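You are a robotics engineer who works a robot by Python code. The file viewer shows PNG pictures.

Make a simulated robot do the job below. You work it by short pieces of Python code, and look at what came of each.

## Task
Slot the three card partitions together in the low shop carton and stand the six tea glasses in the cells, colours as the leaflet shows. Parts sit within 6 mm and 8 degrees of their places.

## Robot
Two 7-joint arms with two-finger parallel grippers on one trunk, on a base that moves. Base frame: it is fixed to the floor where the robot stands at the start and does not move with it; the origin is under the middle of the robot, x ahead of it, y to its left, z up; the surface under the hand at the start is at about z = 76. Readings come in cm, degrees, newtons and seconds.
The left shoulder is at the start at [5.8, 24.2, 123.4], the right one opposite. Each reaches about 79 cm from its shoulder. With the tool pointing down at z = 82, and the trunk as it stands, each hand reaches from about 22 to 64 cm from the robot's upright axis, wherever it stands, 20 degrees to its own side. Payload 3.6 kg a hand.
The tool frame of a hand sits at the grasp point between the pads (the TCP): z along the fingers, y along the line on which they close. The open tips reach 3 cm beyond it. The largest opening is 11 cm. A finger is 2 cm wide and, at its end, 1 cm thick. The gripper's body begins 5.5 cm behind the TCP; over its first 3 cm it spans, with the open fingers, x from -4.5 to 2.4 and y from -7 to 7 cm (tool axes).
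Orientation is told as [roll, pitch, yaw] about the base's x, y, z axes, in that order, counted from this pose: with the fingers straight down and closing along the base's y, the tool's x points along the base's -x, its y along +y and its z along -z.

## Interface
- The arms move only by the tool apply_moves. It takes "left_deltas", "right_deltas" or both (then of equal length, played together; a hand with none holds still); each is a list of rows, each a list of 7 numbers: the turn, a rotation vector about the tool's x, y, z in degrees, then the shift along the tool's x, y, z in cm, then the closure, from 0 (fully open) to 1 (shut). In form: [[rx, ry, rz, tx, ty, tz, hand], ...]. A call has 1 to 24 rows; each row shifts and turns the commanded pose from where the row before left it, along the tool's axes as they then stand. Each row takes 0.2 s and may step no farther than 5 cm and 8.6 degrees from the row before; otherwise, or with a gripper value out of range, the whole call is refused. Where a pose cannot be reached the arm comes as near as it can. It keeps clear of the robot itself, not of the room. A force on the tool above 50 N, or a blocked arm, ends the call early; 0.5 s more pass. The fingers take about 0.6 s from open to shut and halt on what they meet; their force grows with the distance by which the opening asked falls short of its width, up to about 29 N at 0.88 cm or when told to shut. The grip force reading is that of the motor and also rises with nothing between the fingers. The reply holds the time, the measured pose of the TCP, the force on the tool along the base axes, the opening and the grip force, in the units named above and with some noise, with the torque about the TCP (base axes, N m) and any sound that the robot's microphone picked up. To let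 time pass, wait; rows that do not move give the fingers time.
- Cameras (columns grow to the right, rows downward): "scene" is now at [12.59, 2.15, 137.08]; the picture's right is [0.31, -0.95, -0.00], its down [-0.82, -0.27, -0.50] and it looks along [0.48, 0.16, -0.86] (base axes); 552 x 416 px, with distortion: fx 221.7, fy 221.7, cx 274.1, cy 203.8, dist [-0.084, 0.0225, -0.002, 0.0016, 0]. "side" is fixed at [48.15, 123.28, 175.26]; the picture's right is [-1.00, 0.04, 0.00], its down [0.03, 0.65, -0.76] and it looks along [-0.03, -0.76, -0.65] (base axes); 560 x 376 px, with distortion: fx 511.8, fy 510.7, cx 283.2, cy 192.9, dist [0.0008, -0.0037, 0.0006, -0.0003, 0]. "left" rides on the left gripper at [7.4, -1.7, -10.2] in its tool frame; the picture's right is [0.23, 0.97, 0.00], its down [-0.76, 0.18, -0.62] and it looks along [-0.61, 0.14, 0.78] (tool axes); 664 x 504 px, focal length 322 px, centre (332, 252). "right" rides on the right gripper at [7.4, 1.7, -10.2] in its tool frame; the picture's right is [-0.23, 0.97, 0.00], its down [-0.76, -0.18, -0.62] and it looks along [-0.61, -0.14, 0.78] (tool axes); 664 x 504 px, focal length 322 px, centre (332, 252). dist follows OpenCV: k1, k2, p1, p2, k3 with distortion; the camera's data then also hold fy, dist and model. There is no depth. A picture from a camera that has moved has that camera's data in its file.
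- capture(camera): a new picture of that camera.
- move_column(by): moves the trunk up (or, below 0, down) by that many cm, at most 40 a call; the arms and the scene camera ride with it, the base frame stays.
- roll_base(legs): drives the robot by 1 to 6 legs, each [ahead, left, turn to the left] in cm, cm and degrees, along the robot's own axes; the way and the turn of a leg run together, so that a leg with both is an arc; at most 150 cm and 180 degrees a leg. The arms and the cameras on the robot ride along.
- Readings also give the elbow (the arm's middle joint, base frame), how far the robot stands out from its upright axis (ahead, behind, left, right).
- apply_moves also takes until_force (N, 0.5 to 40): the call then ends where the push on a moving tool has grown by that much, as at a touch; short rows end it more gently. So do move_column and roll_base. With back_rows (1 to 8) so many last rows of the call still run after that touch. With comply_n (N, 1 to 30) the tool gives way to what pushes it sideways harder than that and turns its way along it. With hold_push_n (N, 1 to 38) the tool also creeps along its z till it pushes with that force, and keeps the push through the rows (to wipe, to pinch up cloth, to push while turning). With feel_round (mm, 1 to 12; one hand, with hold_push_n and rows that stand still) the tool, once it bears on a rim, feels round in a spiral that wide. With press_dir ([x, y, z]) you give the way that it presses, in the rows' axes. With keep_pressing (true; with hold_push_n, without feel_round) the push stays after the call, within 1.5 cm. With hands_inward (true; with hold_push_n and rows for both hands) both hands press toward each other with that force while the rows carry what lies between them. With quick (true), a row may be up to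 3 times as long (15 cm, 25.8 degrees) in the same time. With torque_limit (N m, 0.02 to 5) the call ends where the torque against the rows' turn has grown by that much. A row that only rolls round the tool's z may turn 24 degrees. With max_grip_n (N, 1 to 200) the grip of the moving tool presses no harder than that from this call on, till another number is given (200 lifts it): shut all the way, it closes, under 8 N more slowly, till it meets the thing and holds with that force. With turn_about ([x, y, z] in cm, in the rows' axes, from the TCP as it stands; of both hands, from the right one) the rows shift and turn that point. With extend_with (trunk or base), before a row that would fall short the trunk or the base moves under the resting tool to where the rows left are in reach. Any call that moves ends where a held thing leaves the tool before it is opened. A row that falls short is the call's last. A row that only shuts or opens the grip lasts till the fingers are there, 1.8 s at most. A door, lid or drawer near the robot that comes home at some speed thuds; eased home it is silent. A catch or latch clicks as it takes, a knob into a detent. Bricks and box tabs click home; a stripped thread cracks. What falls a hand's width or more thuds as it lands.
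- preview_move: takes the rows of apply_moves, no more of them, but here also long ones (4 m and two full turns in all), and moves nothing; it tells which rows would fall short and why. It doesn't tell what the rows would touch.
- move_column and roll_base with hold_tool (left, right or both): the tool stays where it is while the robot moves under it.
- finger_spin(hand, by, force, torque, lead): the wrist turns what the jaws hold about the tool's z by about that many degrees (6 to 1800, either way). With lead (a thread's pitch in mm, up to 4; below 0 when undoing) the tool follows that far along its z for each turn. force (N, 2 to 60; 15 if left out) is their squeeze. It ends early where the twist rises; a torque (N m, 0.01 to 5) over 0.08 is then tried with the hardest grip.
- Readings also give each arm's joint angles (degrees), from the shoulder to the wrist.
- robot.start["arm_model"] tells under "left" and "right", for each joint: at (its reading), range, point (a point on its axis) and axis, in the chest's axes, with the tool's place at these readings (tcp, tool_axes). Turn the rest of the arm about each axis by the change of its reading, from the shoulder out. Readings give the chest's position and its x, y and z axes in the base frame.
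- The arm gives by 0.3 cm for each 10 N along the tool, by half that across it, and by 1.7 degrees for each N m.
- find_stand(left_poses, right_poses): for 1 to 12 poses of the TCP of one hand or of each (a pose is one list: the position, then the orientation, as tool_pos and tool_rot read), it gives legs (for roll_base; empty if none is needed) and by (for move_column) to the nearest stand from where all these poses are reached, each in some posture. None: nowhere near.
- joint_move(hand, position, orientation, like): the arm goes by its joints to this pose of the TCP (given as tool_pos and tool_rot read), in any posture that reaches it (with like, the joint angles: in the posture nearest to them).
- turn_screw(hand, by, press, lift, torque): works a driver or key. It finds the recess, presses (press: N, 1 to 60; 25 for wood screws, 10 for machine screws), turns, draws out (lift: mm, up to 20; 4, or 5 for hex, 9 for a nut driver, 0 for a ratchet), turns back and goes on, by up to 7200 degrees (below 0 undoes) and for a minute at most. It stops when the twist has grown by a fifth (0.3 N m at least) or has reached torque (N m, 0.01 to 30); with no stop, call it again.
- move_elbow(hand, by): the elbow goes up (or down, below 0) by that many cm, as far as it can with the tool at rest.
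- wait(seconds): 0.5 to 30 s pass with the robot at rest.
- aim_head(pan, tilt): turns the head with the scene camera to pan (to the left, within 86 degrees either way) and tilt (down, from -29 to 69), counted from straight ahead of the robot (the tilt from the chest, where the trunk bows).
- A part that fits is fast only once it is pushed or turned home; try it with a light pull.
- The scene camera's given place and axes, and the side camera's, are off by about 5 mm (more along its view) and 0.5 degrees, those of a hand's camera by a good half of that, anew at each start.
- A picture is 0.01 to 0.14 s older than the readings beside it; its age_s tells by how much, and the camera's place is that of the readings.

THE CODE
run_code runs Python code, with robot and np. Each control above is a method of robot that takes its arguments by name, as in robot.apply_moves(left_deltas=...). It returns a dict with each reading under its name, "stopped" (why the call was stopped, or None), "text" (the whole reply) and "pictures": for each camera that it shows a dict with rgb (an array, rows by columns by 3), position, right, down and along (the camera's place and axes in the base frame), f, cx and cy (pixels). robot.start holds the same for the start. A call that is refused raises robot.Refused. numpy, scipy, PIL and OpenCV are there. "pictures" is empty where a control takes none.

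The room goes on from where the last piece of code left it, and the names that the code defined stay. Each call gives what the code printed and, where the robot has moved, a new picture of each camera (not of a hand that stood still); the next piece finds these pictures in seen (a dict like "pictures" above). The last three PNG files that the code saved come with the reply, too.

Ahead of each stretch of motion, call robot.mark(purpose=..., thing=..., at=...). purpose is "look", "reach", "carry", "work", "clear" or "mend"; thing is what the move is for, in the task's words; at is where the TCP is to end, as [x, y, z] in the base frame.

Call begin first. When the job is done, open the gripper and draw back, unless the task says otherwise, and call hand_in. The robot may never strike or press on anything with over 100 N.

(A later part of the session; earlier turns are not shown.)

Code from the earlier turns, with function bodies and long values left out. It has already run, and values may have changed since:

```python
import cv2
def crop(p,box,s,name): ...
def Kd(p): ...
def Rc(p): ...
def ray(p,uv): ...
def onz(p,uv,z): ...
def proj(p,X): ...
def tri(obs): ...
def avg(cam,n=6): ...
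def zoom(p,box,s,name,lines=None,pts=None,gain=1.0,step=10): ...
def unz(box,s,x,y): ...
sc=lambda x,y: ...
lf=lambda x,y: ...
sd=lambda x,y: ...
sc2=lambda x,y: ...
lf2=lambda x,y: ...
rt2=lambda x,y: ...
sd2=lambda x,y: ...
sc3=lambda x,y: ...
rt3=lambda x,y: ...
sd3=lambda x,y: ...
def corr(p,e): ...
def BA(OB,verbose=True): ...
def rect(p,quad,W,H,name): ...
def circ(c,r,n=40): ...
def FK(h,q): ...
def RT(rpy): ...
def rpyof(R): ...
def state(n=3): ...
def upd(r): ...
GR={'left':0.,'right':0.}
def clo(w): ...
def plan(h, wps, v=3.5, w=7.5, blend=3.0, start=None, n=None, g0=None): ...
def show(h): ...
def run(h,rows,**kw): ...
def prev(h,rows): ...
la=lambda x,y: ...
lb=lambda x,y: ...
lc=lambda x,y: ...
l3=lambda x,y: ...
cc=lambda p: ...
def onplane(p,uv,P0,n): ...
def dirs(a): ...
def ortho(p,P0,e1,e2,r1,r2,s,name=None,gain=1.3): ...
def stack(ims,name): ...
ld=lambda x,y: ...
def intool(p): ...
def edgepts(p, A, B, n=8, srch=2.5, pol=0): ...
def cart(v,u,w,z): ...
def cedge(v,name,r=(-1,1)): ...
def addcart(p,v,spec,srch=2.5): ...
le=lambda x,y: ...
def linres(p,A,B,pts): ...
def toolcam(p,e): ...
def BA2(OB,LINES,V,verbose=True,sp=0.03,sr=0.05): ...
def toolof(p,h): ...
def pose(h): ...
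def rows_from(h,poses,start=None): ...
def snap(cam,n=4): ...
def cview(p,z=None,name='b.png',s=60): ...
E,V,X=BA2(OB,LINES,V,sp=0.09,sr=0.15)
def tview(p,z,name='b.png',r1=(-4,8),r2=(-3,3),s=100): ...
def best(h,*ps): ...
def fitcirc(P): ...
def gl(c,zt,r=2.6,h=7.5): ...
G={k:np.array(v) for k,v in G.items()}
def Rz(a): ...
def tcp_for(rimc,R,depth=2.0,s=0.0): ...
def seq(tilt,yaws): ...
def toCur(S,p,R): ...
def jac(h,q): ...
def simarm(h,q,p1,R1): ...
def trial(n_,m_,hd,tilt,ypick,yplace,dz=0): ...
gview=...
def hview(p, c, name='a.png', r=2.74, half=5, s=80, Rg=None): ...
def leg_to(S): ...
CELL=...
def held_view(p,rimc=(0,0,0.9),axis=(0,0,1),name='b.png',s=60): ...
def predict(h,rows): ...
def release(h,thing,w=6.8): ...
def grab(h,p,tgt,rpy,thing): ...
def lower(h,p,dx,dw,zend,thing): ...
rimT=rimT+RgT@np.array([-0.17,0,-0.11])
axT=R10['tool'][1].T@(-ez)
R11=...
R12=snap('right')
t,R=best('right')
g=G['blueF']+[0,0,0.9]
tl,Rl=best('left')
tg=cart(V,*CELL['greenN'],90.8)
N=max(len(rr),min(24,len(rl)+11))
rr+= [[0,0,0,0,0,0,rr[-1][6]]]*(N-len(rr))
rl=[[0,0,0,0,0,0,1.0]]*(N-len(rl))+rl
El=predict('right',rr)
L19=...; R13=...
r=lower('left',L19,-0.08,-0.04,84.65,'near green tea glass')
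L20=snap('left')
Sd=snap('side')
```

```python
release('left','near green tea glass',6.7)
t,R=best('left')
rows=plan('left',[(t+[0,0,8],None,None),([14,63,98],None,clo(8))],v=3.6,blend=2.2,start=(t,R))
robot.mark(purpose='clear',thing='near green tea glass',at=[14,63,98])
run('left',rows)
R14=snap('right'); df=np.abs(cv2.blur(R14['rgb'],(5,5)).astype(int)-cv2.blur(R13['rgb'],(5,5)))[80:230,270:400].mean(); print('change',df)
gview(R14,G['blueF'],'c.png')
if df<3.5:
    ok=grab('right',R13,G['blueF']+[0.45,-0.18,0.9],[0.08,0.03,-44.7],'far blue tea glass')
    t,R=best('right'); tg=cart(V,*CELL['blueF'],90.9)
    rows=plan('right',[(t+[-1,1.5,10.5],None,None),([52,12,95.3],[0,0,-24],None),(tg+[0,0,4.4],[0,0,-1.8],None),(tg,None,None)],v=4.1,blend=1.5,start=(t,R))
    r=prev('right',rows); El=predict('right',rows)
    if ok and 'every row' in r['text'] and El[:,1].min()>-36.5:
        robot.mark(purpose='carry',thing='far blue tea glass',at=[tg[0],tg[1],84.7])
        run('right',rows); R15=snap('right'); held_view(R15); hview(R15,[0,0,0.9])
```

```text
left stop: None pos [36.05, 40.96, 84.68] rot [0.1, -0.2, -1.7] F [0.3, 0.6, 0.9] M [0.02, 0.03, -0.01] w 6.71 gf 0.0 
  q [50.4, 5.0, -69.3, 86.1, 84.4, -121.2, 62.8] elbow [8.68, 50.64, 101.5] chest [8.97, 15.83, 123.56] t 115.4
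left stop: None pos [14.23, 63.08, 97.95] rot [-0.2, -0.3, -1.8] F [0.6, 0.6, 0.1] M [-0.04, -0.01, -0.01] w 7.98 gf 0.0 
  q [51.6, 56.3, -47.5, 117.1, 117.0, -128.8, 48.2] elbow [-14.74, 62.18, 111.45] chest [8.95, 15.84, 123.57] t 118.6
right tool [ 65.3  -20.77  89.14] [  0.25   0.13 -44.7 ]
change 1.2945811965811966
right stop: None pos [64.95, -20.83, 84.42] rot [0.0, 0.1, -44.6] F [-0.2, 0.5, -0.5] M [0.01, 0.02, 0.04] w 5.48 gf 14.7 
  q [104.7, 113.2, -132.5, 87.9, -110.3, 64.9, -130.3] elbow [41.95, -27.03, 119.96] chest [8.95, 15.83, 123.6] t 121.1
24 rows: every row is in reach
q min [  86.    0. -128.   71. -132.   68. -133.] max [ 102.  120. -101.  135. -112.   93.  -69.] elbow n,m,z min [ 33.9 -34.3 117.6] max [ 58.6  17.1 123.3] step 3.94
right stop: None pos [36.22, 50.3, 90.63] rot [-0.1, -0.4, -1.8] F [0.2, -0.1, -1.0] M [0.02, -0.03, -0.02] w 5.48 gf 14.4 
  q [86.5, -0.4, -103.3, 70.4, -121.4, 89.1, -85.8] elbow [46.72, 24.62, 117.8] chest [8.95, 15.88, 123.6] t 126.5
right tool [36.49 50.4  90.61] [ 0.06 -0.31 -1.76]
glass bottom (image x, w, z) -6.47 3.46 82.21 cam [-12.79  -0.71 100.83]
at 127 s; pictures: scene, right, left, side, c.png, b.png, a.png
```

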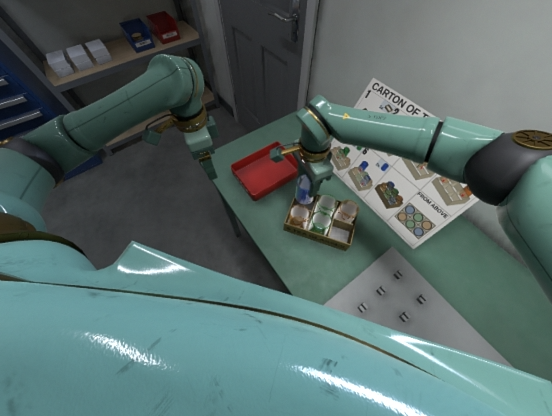

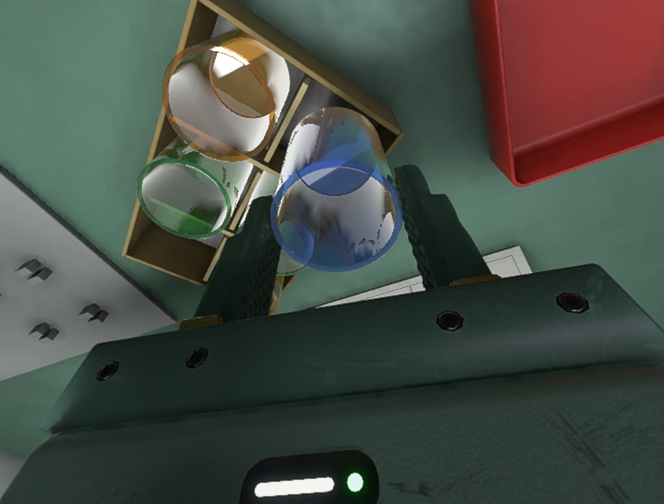

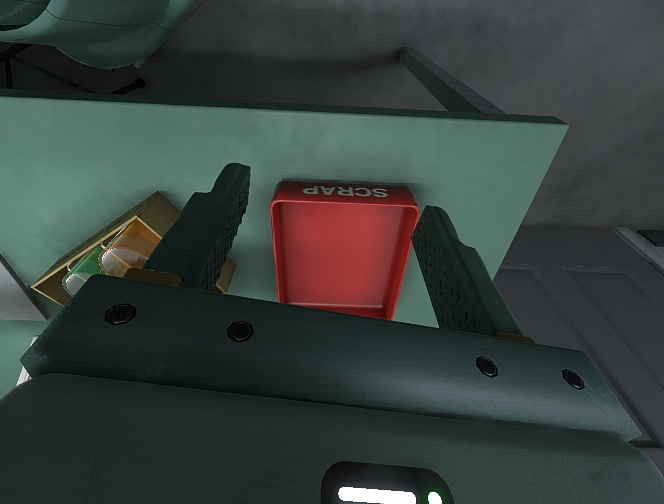

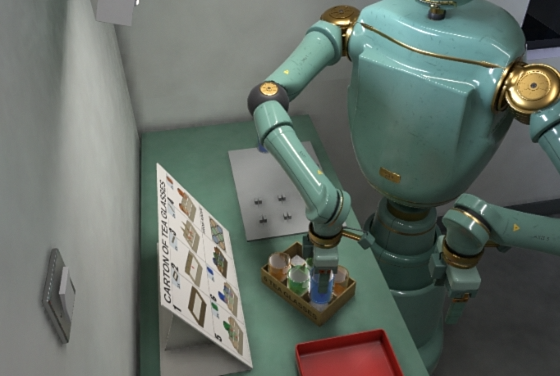

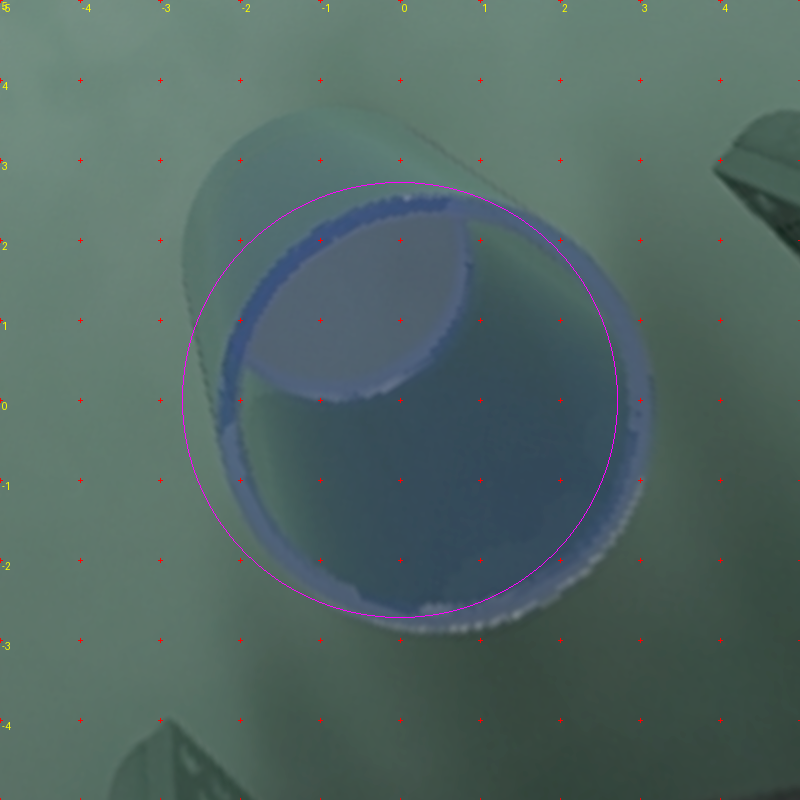

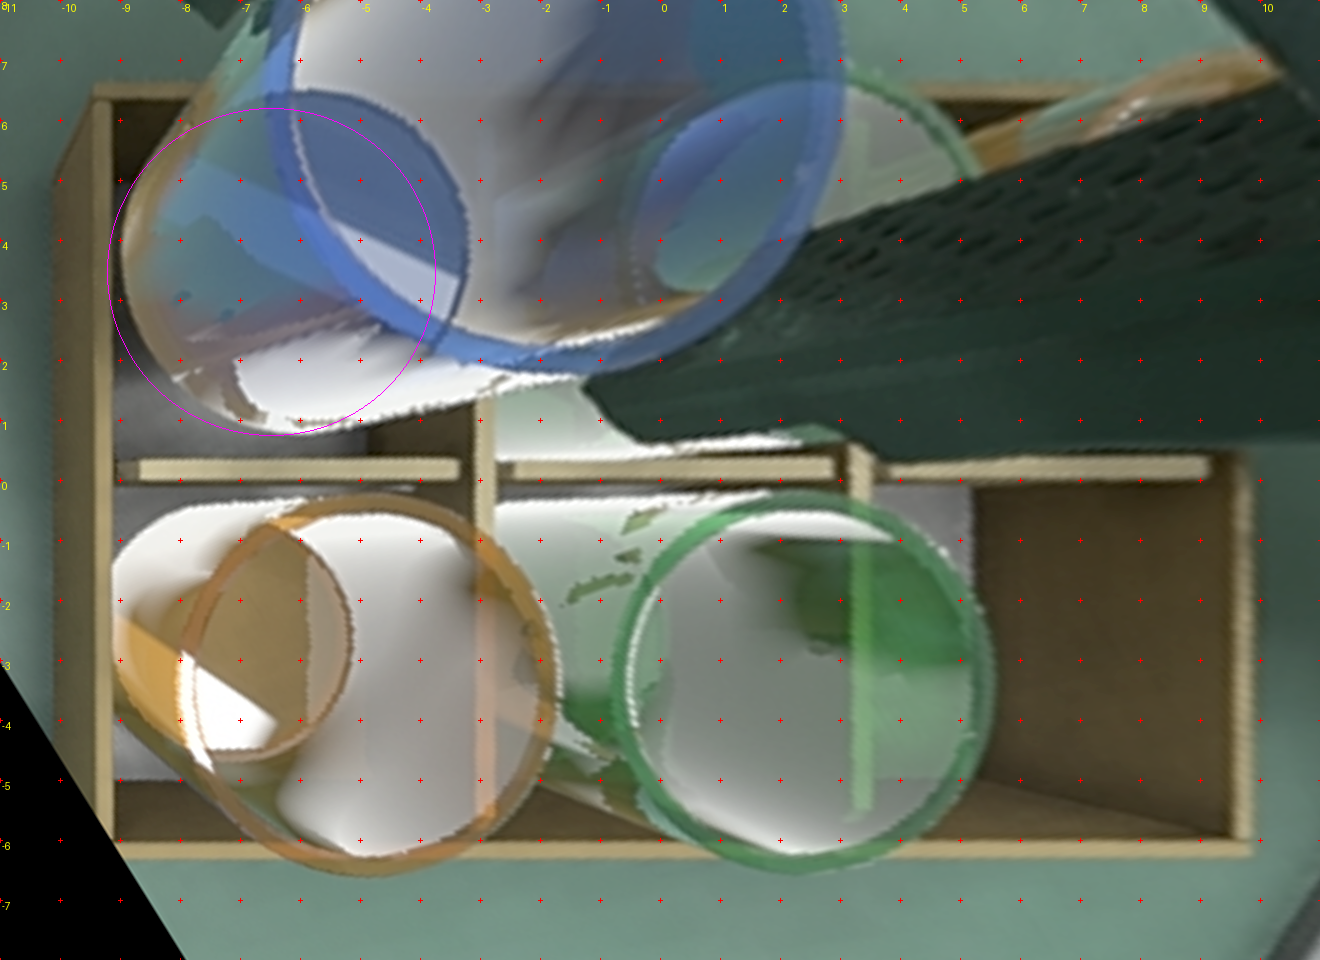

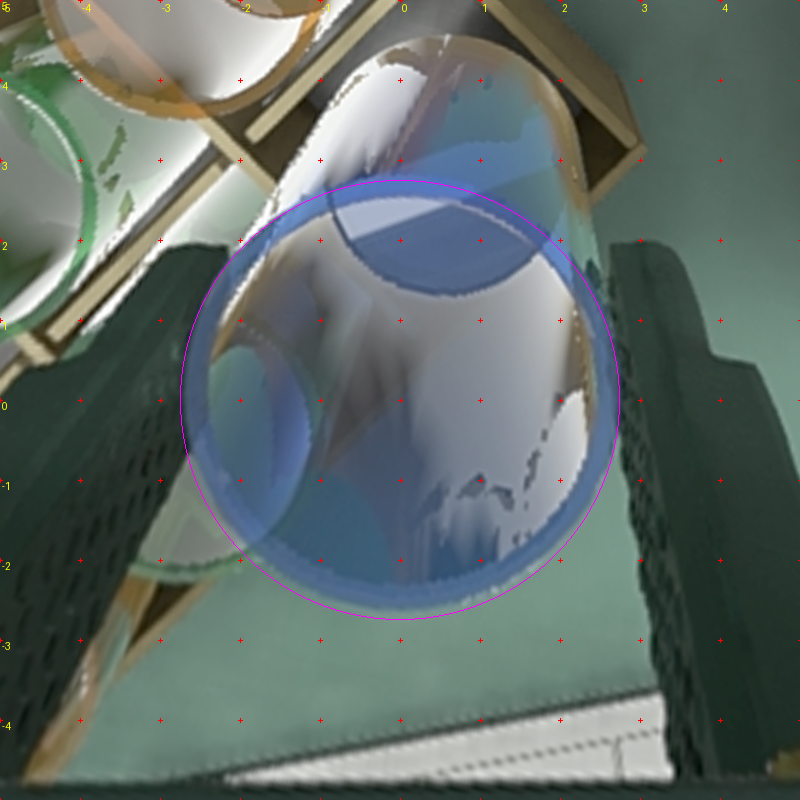

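```python
r=lower('right',R15,0.44,-0.08,84.8,'far blue tea glass')
R16=snap('right'); held_view(R16); Sd=snap('side'); zoom(Sd,(250,212,366,336),8,'c.png',gain=1.2)
```

```text
right stop: stopped in row 15 (right hand): the force on the tool changed by as much as was asked; the commanded pose now lies on the row's line, as far along as the tool got pos [36.66, 50.1, 84.74] rot [-0.1, -0.4, -1.8] F [0.6, 0.1, -0.6] M [-0.03, 0.0, 0.01] w 5.48 gf 13.7 
  q [80.2, -1.9, -105.5, 64.3, -122.9, 83.4, -86.3] elbow [45.68, 24.34, 114.42] chest [8.94, 15.88, 123.59] t 130.4
right tool [36.87 49.92 84.69] [-0.03 -0.29 -1.75]
glass bottom (image x, w, z) -5.86 3.4 76.29 cam [-12.19  -0.76  94.92]
at 130 s; pictures: scene, right, side, b.png, c.png
```

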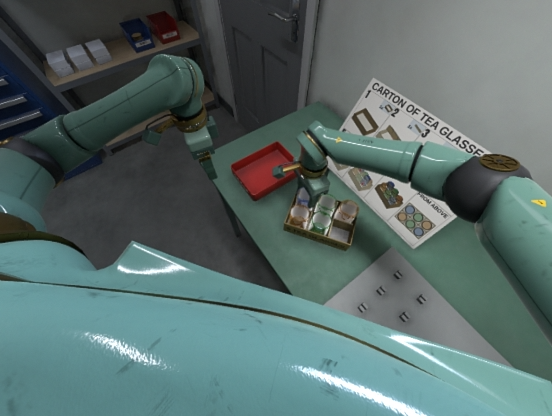

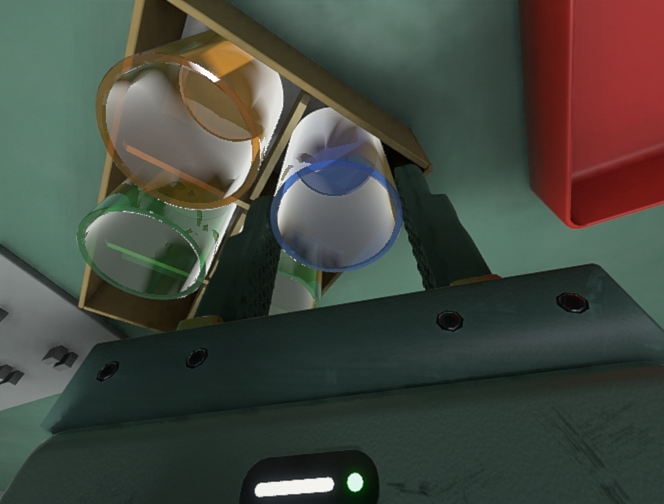

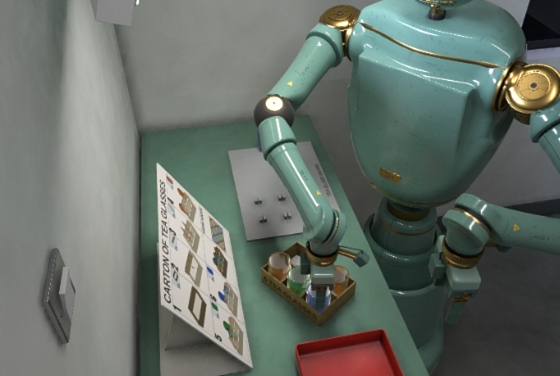

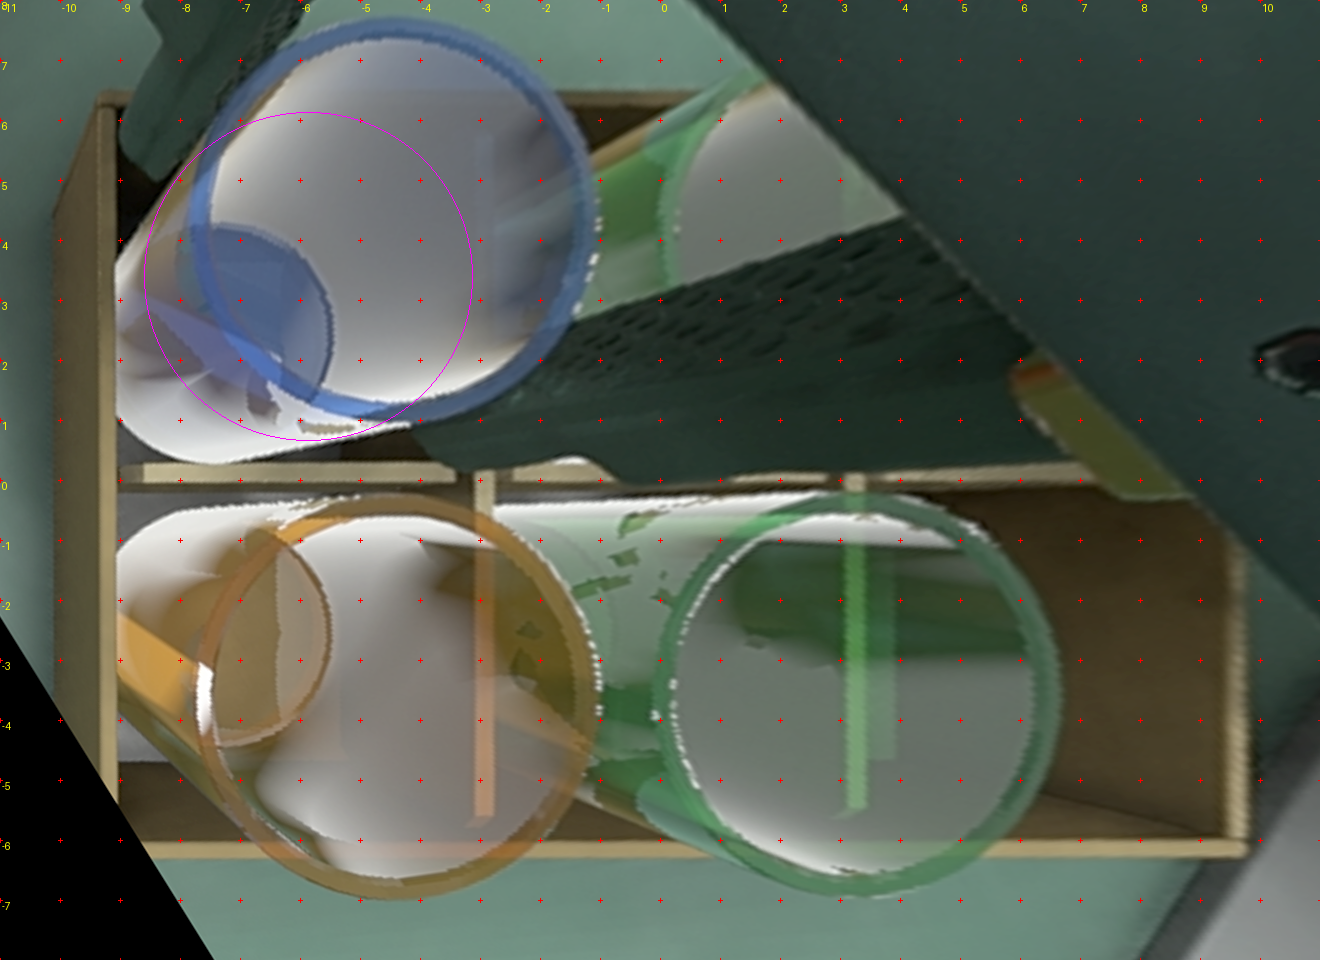

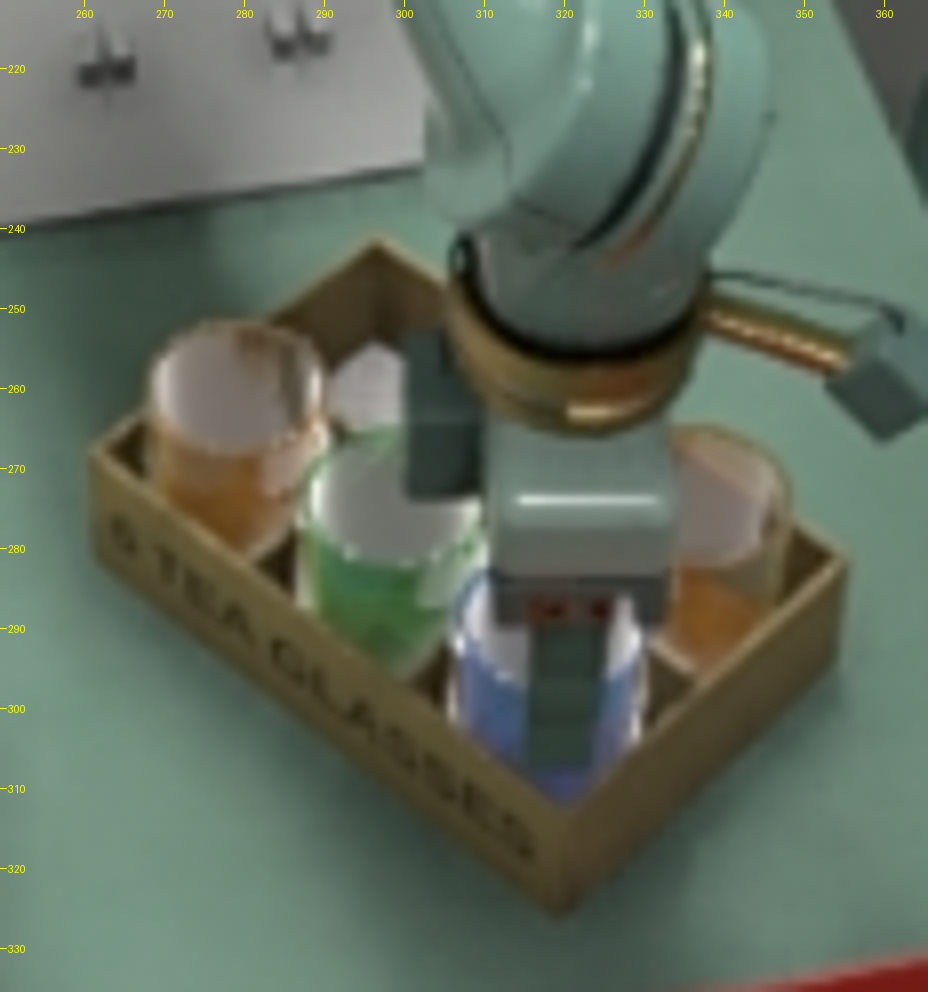

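```python
release('right','far blue tea glass',6.7)
t,R=best('right'); g=G['blueN']+[0,0,0.9]
rows=plan('right',[(t+[0,0,7.5],None,None),([55,5,91],[0,0,-34],clo(8)),(g+[0,0,4.3],[0,0,-50],None)],v=4.0,blend=2.2,start=(t,R))
r=prev('right',rows); El=predict('right',rows)
if 'every row' in r['text'] and El[:,1].min()>-36.5:
    robot.mark(purpose='reach',thing='near blue tea glass',at=list(g))
    run('right',rows); R17=snap('right'); gview(R17,G['blueN'],r=2.73)
    Sd=snap('side'); zoom(Sd,(250,212,366,336),8,'c.png',gain=1.2)
```

```text
right stop: None pos [36.5, 49.95, 84.78] rot [-0.1, -0.4, -1.8] F [0.4, -1.1, -0.1] M [-0.01, -0.03, 0.01] w 6.64 gf 0.1 
  q [80.1, -2.0, -105.6, 64.2, -122.9, 83.4, -86.2] elbow [45.68, 24.34, 114.42] chest [8.94, 15.88, 123.59] t 131.0
21 rows: every row is in reach
q min [  81.   -1. -122.   66. -136.   61.  -96.] max [  90.  134. -103.  136. -121.   90.  -64.] elbow n,m,z min [ 26.4 -34.8 115.1] max [ 58.5  17.4 127.1] step 3.94
right stop: None pos [47.22, -15.37, 89.42] rot [0.0, 0.4, -50.1] F [-0.1, 0.4, 0.1] M [0.01, -0.01, 0.0] w 7.86 gf 0.0 
  q [81.2, 134.5, -122.2, 132.7, -130.2, 60.9, -97.0] elbow [31.23, -30.43, 127.37] chest [8.93, 15.83, 123.54] t 135.7
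right tool [ 47.54 -15.48  89.26] [  0.07   0.47 -50.24]
at 136 s; pictures: scene, right, side, b.png, c.png
```

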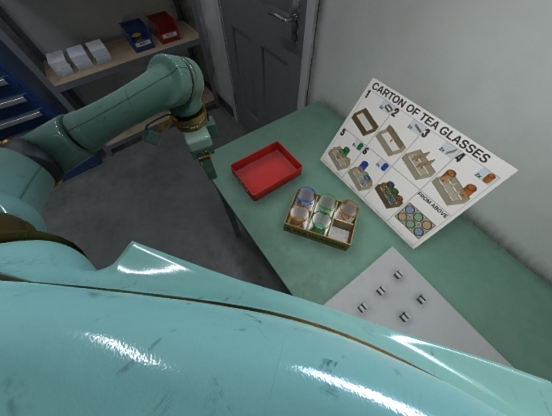

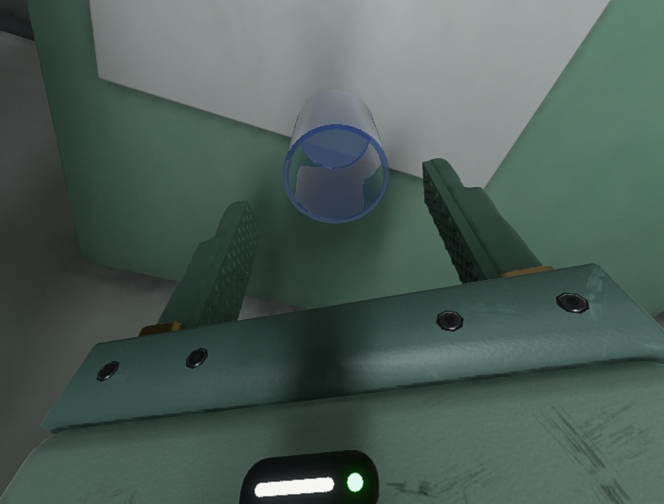

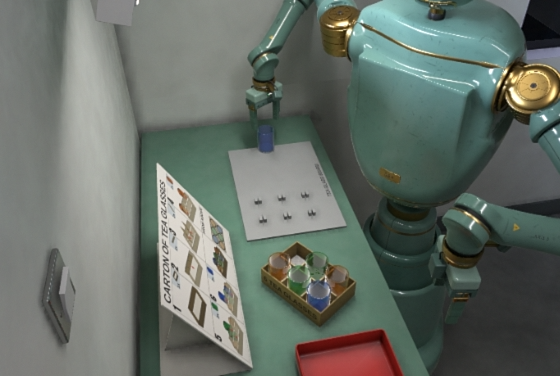

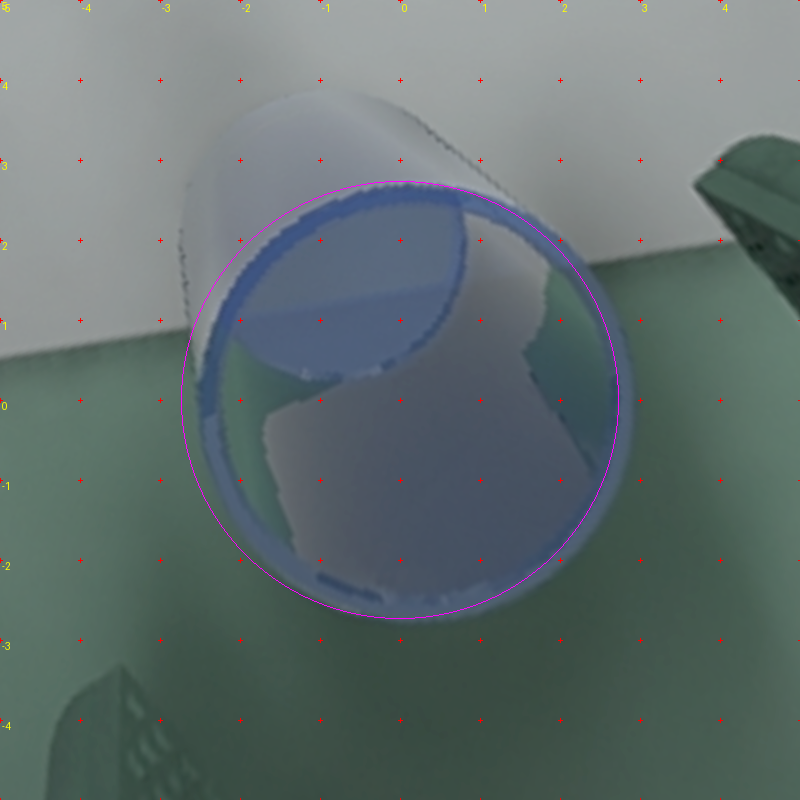

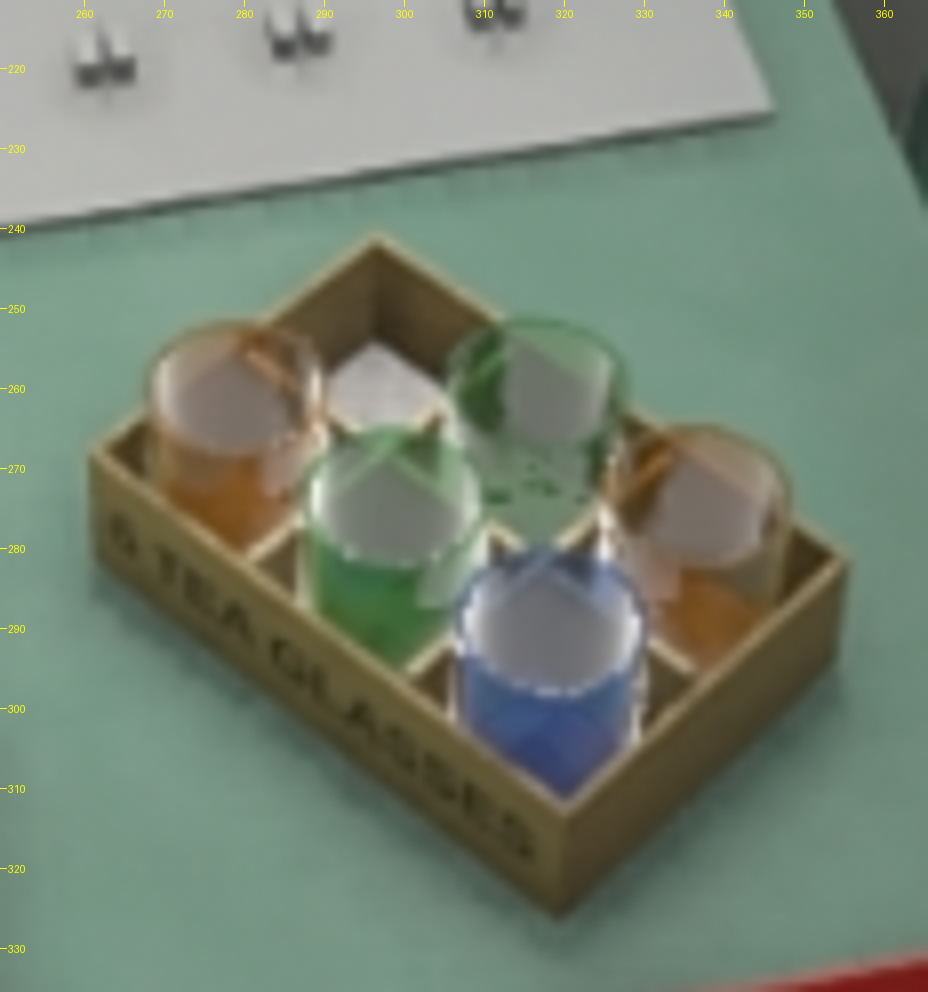

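```python
ok=grab('right',R17,G['blueN']+[0.2,-0.03,0.88],[0.05,0.03,-50.2],'near blue tea glass')
t,R=best('right'); tg=cart(V,*CELL['blueN'],90.9)
rows=plan('right',[(t+[1,1,7],None,None),([54,6,93],[0,0,-26],None),(tg+[0,0,3.2],[0,0,-1.8],None),(tg,None,None)],v=3.6,blend=1.6,start=(t,R))
r=prev('right',rows); El=predict('right',rows)
if ok and 'every row' in r['text'] and El[:,1].min()>-36.5:
    robot.mark(purpose='carry',thing='near blue tea glass',at=[tg[0],tg[1],84.7])
    run('right',rows); R18=snap('right'); held_view(R18); hview(R18,[0,0,0.9])
```

```text
right stop: None pos [47.19, -15.3, 85.46] rot [-0.2, -0.3, -50.2] F [0.7, 0.3, 1.3] M [0.02, -0.02, 0.0] w 5.44 gf 14.2 
  q [86.3, 130.1, -131.9, 128.5, -136.3, 57.2, -91.4] elbow [32.88, -30.15, 124.5] chest [8.85, 15.97, 123.58] t 138.2
20 rows: every row is in reach
q min [  79.   27. -128.  107. -136.   59.  -97.] max [  87.  133.  -99.  139. -128.   96.  -74.] elbow n,m,z min [ 26.8 -34.8 116.7] max [ 58.3   4.5 127.9] step 3.45
right stop: None pos [40.29, 36.6, 90.62] rot [-0.4, -0.1, -1.8] F [-0.7, 0.2, -0.5] M [-0.02, 0.0, 0.0] w 5.42 gf 14.1 
  q [83.9, 26.3, -101.1, 106.5, -133.2, 93.2, -77.4] elbow [55.78, 13.22, 116.72] chest [8.84, 15.99, 123.63] t 142.8
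right tool [40.65 36.68 90.65] [-0.19 -0.05 -1.74]
glass bottom (image x, w, z) 6.38 -2.95 82.25 cam [  0.06  -7.01 100.9 ]
at 143 s; pictures: scene, right, side, b.png, a.png
```

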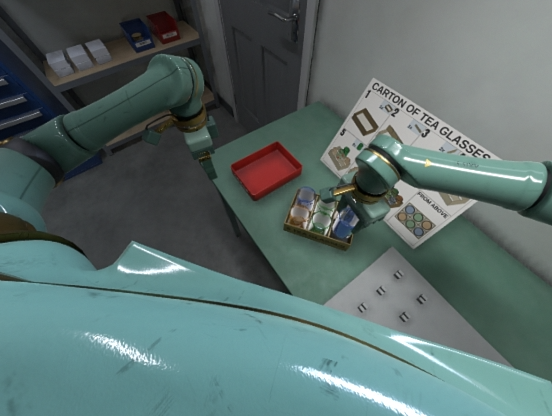

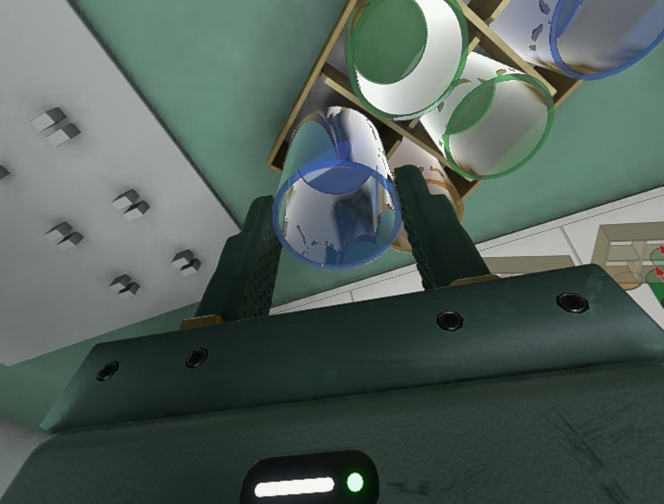

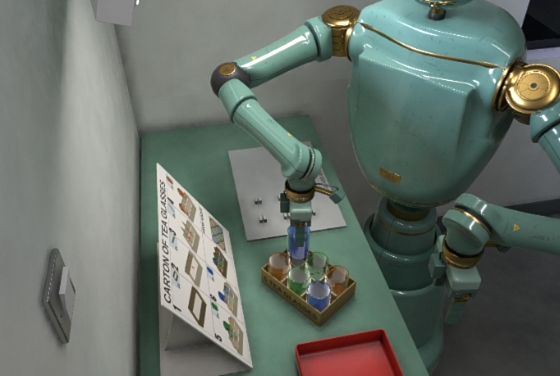

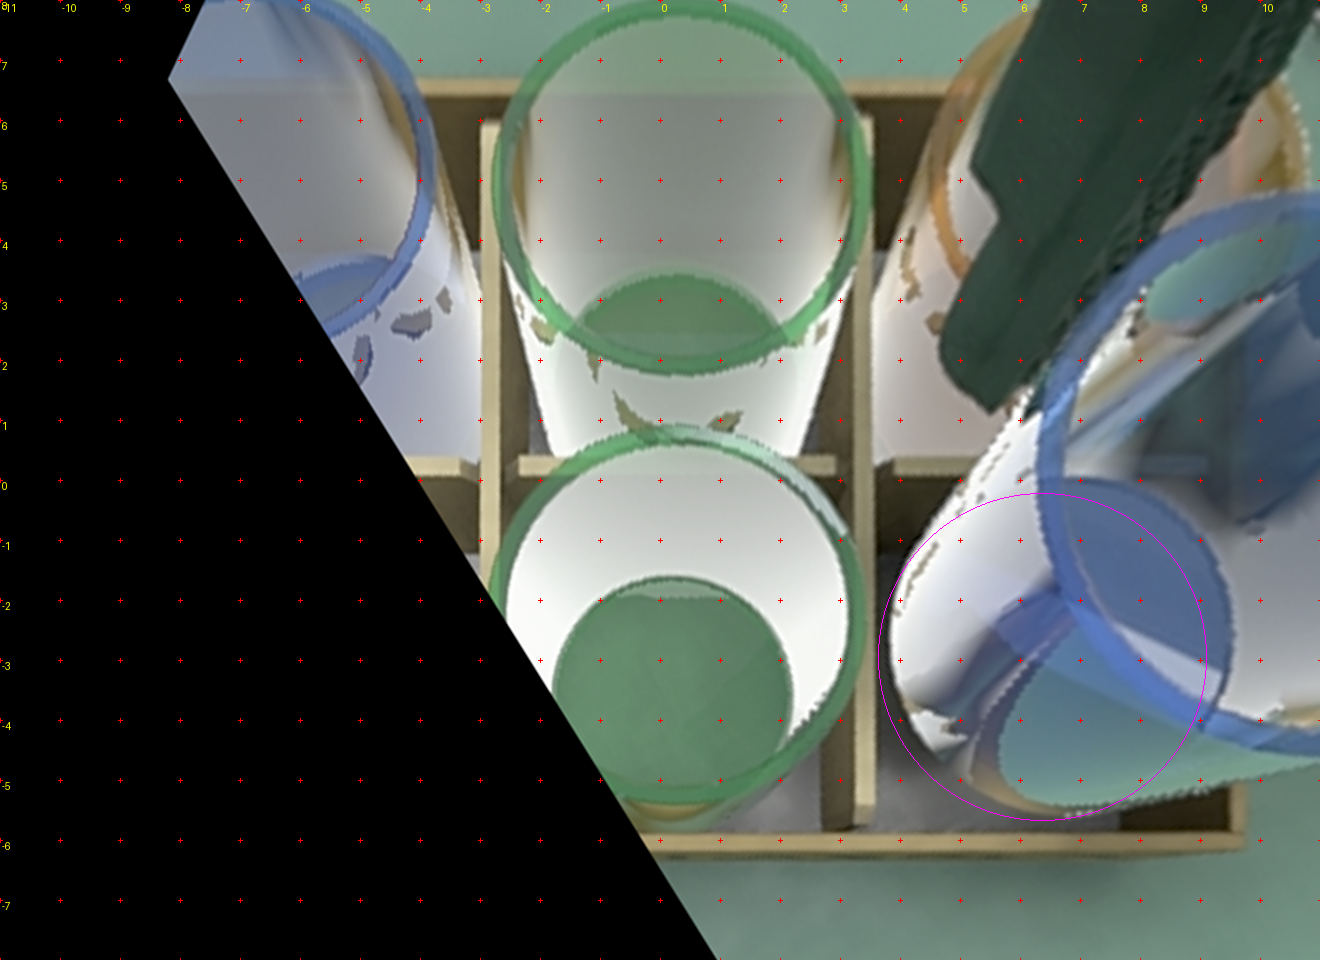

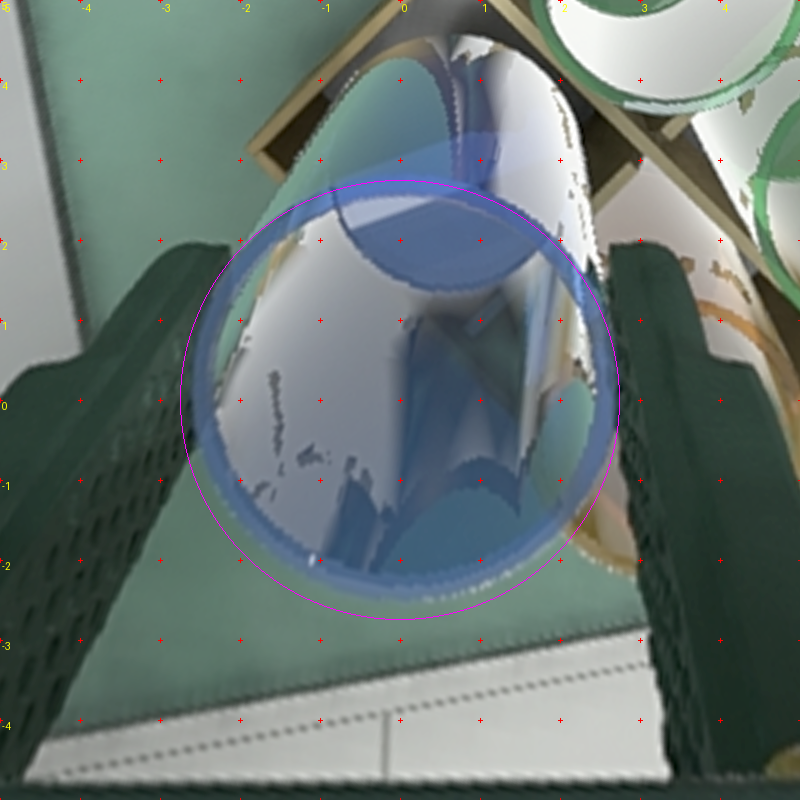

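```python
r=lower('right',R18,0.13,0.03,85.05,'near blue tea glass')
R19=snap('right'); held_view(R19,(-0.1,0,1.25)); Sd=snap('side'); zoom(Sd,(250,212,366,336),8,'c.png',gain=1.2)
```

```text
right stop: stopped in row 14 (right hand): the force on the tool changed by as much as was asked; the commanded pose now lies on the row's line, as far along as the tool got pos [40.52, 36.5, 85.2] rot [-0.4, -0.1, -1.8] F [0.2, -0.3, -0.4] M [-0.02, 0.02, 0.02] w 5.42 gf 14.0 
  q [77.9, 24.8, -103.7, 100.7, -136.4, 87.3, -76.9] elbow [54.42, 13.15, 113.48] chest [8.84, 15.98, 123.63] t 146.7
right tool [40.77 36.49 85.07] [-0.24  0.03 -1.82]
glass bottom (image x, w, z) 6.66 -2.94 76.32 cam [ 0.27 -7.03 95.33]
at 147 s; pictures: scene, right, side, b.png, c.png
```

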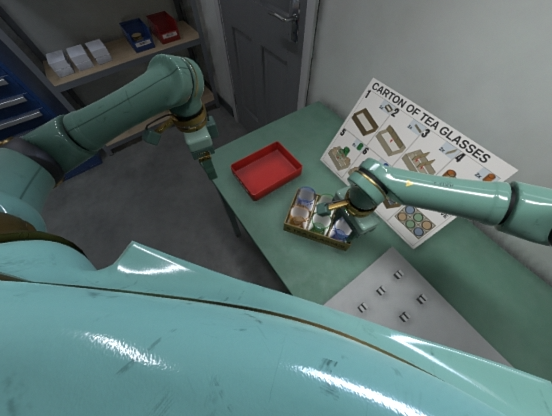

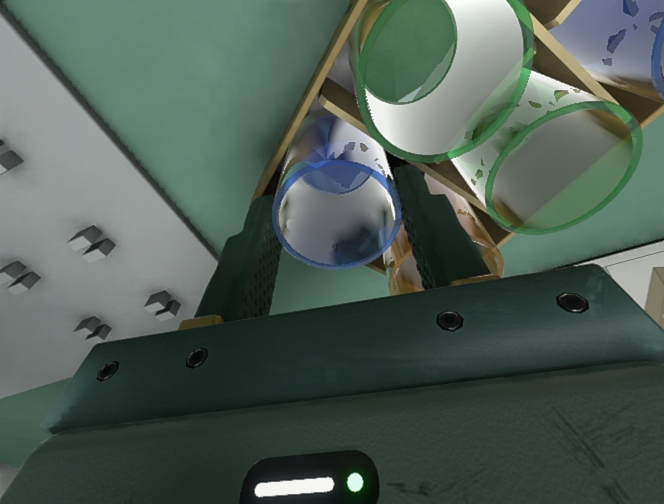

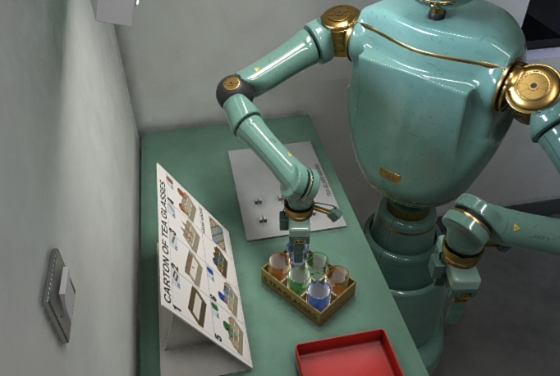

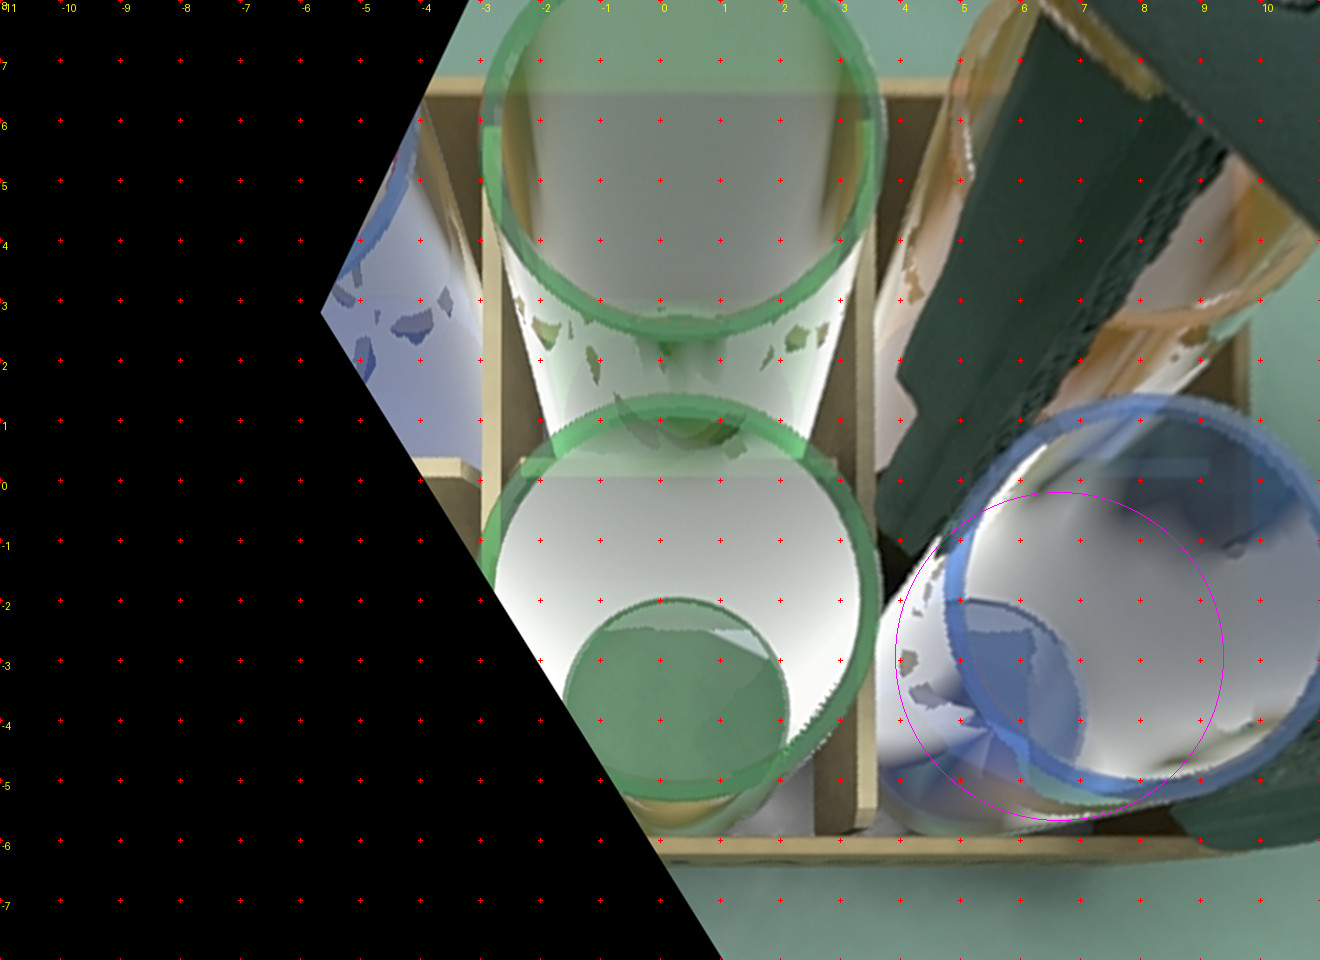

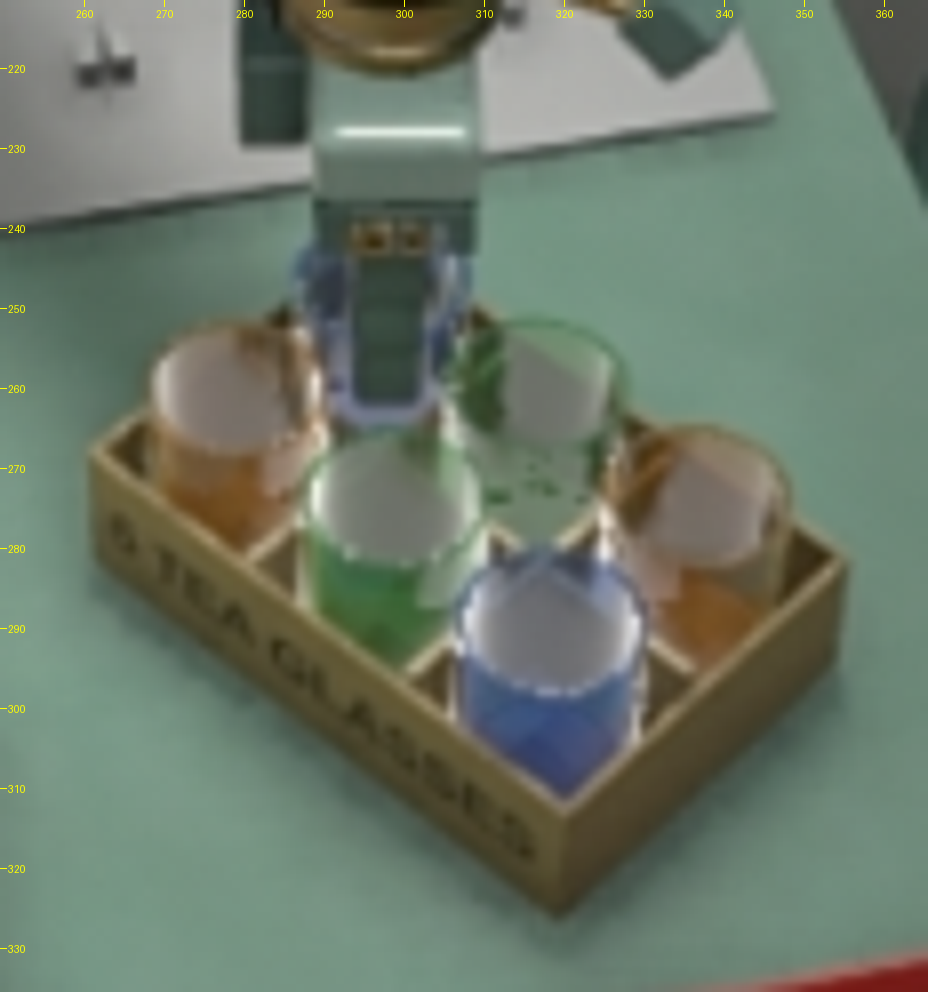

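```python
release('right','near blue tea glass',6.7)
t,R=best('right')
rows=plan('right',[(t+[0,0,7],None,None),([40,35,103],None,0.0)],v=3.2,blend=2.0,start=(t,R))
r=prev('right',rows)
robot.mark(purpose='clear',thing='near blue tea glass',at=[40,35,103])
run('right',rows)
R20=snap('right'); Sd=snap('side'); Sc=snap('scene')
nom=[circ(cart(V,u,w,83.78),2.72) for u in (-6.3,0,6.3) for w in (-3.15,3.15)]+[np.array([cart(V,a*9.57,b*6.41,V['zt']) for a,b in [(1,1),(1,-1),(-1,-1),(-1,1),(1,1)]])]
zoom(cc(Sd),(250,222,366,336),8,'c.png',gain=1.2,lines=nom)
zoom(cc(Sc),(275,170,450,260),7,'a.png',gain=1.3)
zoom(cc(R20),(280,0,540,190),5,'b.png',gain=1.2,lines=nom,step=20)
```

```text
right stop: None pos [40.46, 36.51, 85.03] rot [-0.5, -0.1, -1.8] F [0.2, 0.2, -0.9] M [0.0, -0.02, 0.0] w 6.73 gf 0.1 
  q [77.9, 24.9, -103.7, 100.7, -136.4, 87.2, -76.8] elbow [54.39, 13.14, 113.61] chest [8.85, 15.99, 123.63] t 147.2
7 rows: every row is in reach
right stop: None pos [39.8, 34.84, 103.01] rot [-0.1, -0.1, -1.7] F [0.5, 0.2, -0.1] M [0.01, 0.01, -0.01] w 11.0 gf 0.0 
  q [98.5, 30.4, -95.2, 116.8, -122.3, 103.3, -78.3] elbow [56.78, 11.47, 124.37] chest [8.84, 16.0, 123.63] t 149.1
right tool [ 40.08  34.93 103.  ] [ 0.24  0.11 -1.76]
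at 149 s; pictures: scene, right, side, c.png, a.png, b.png
```

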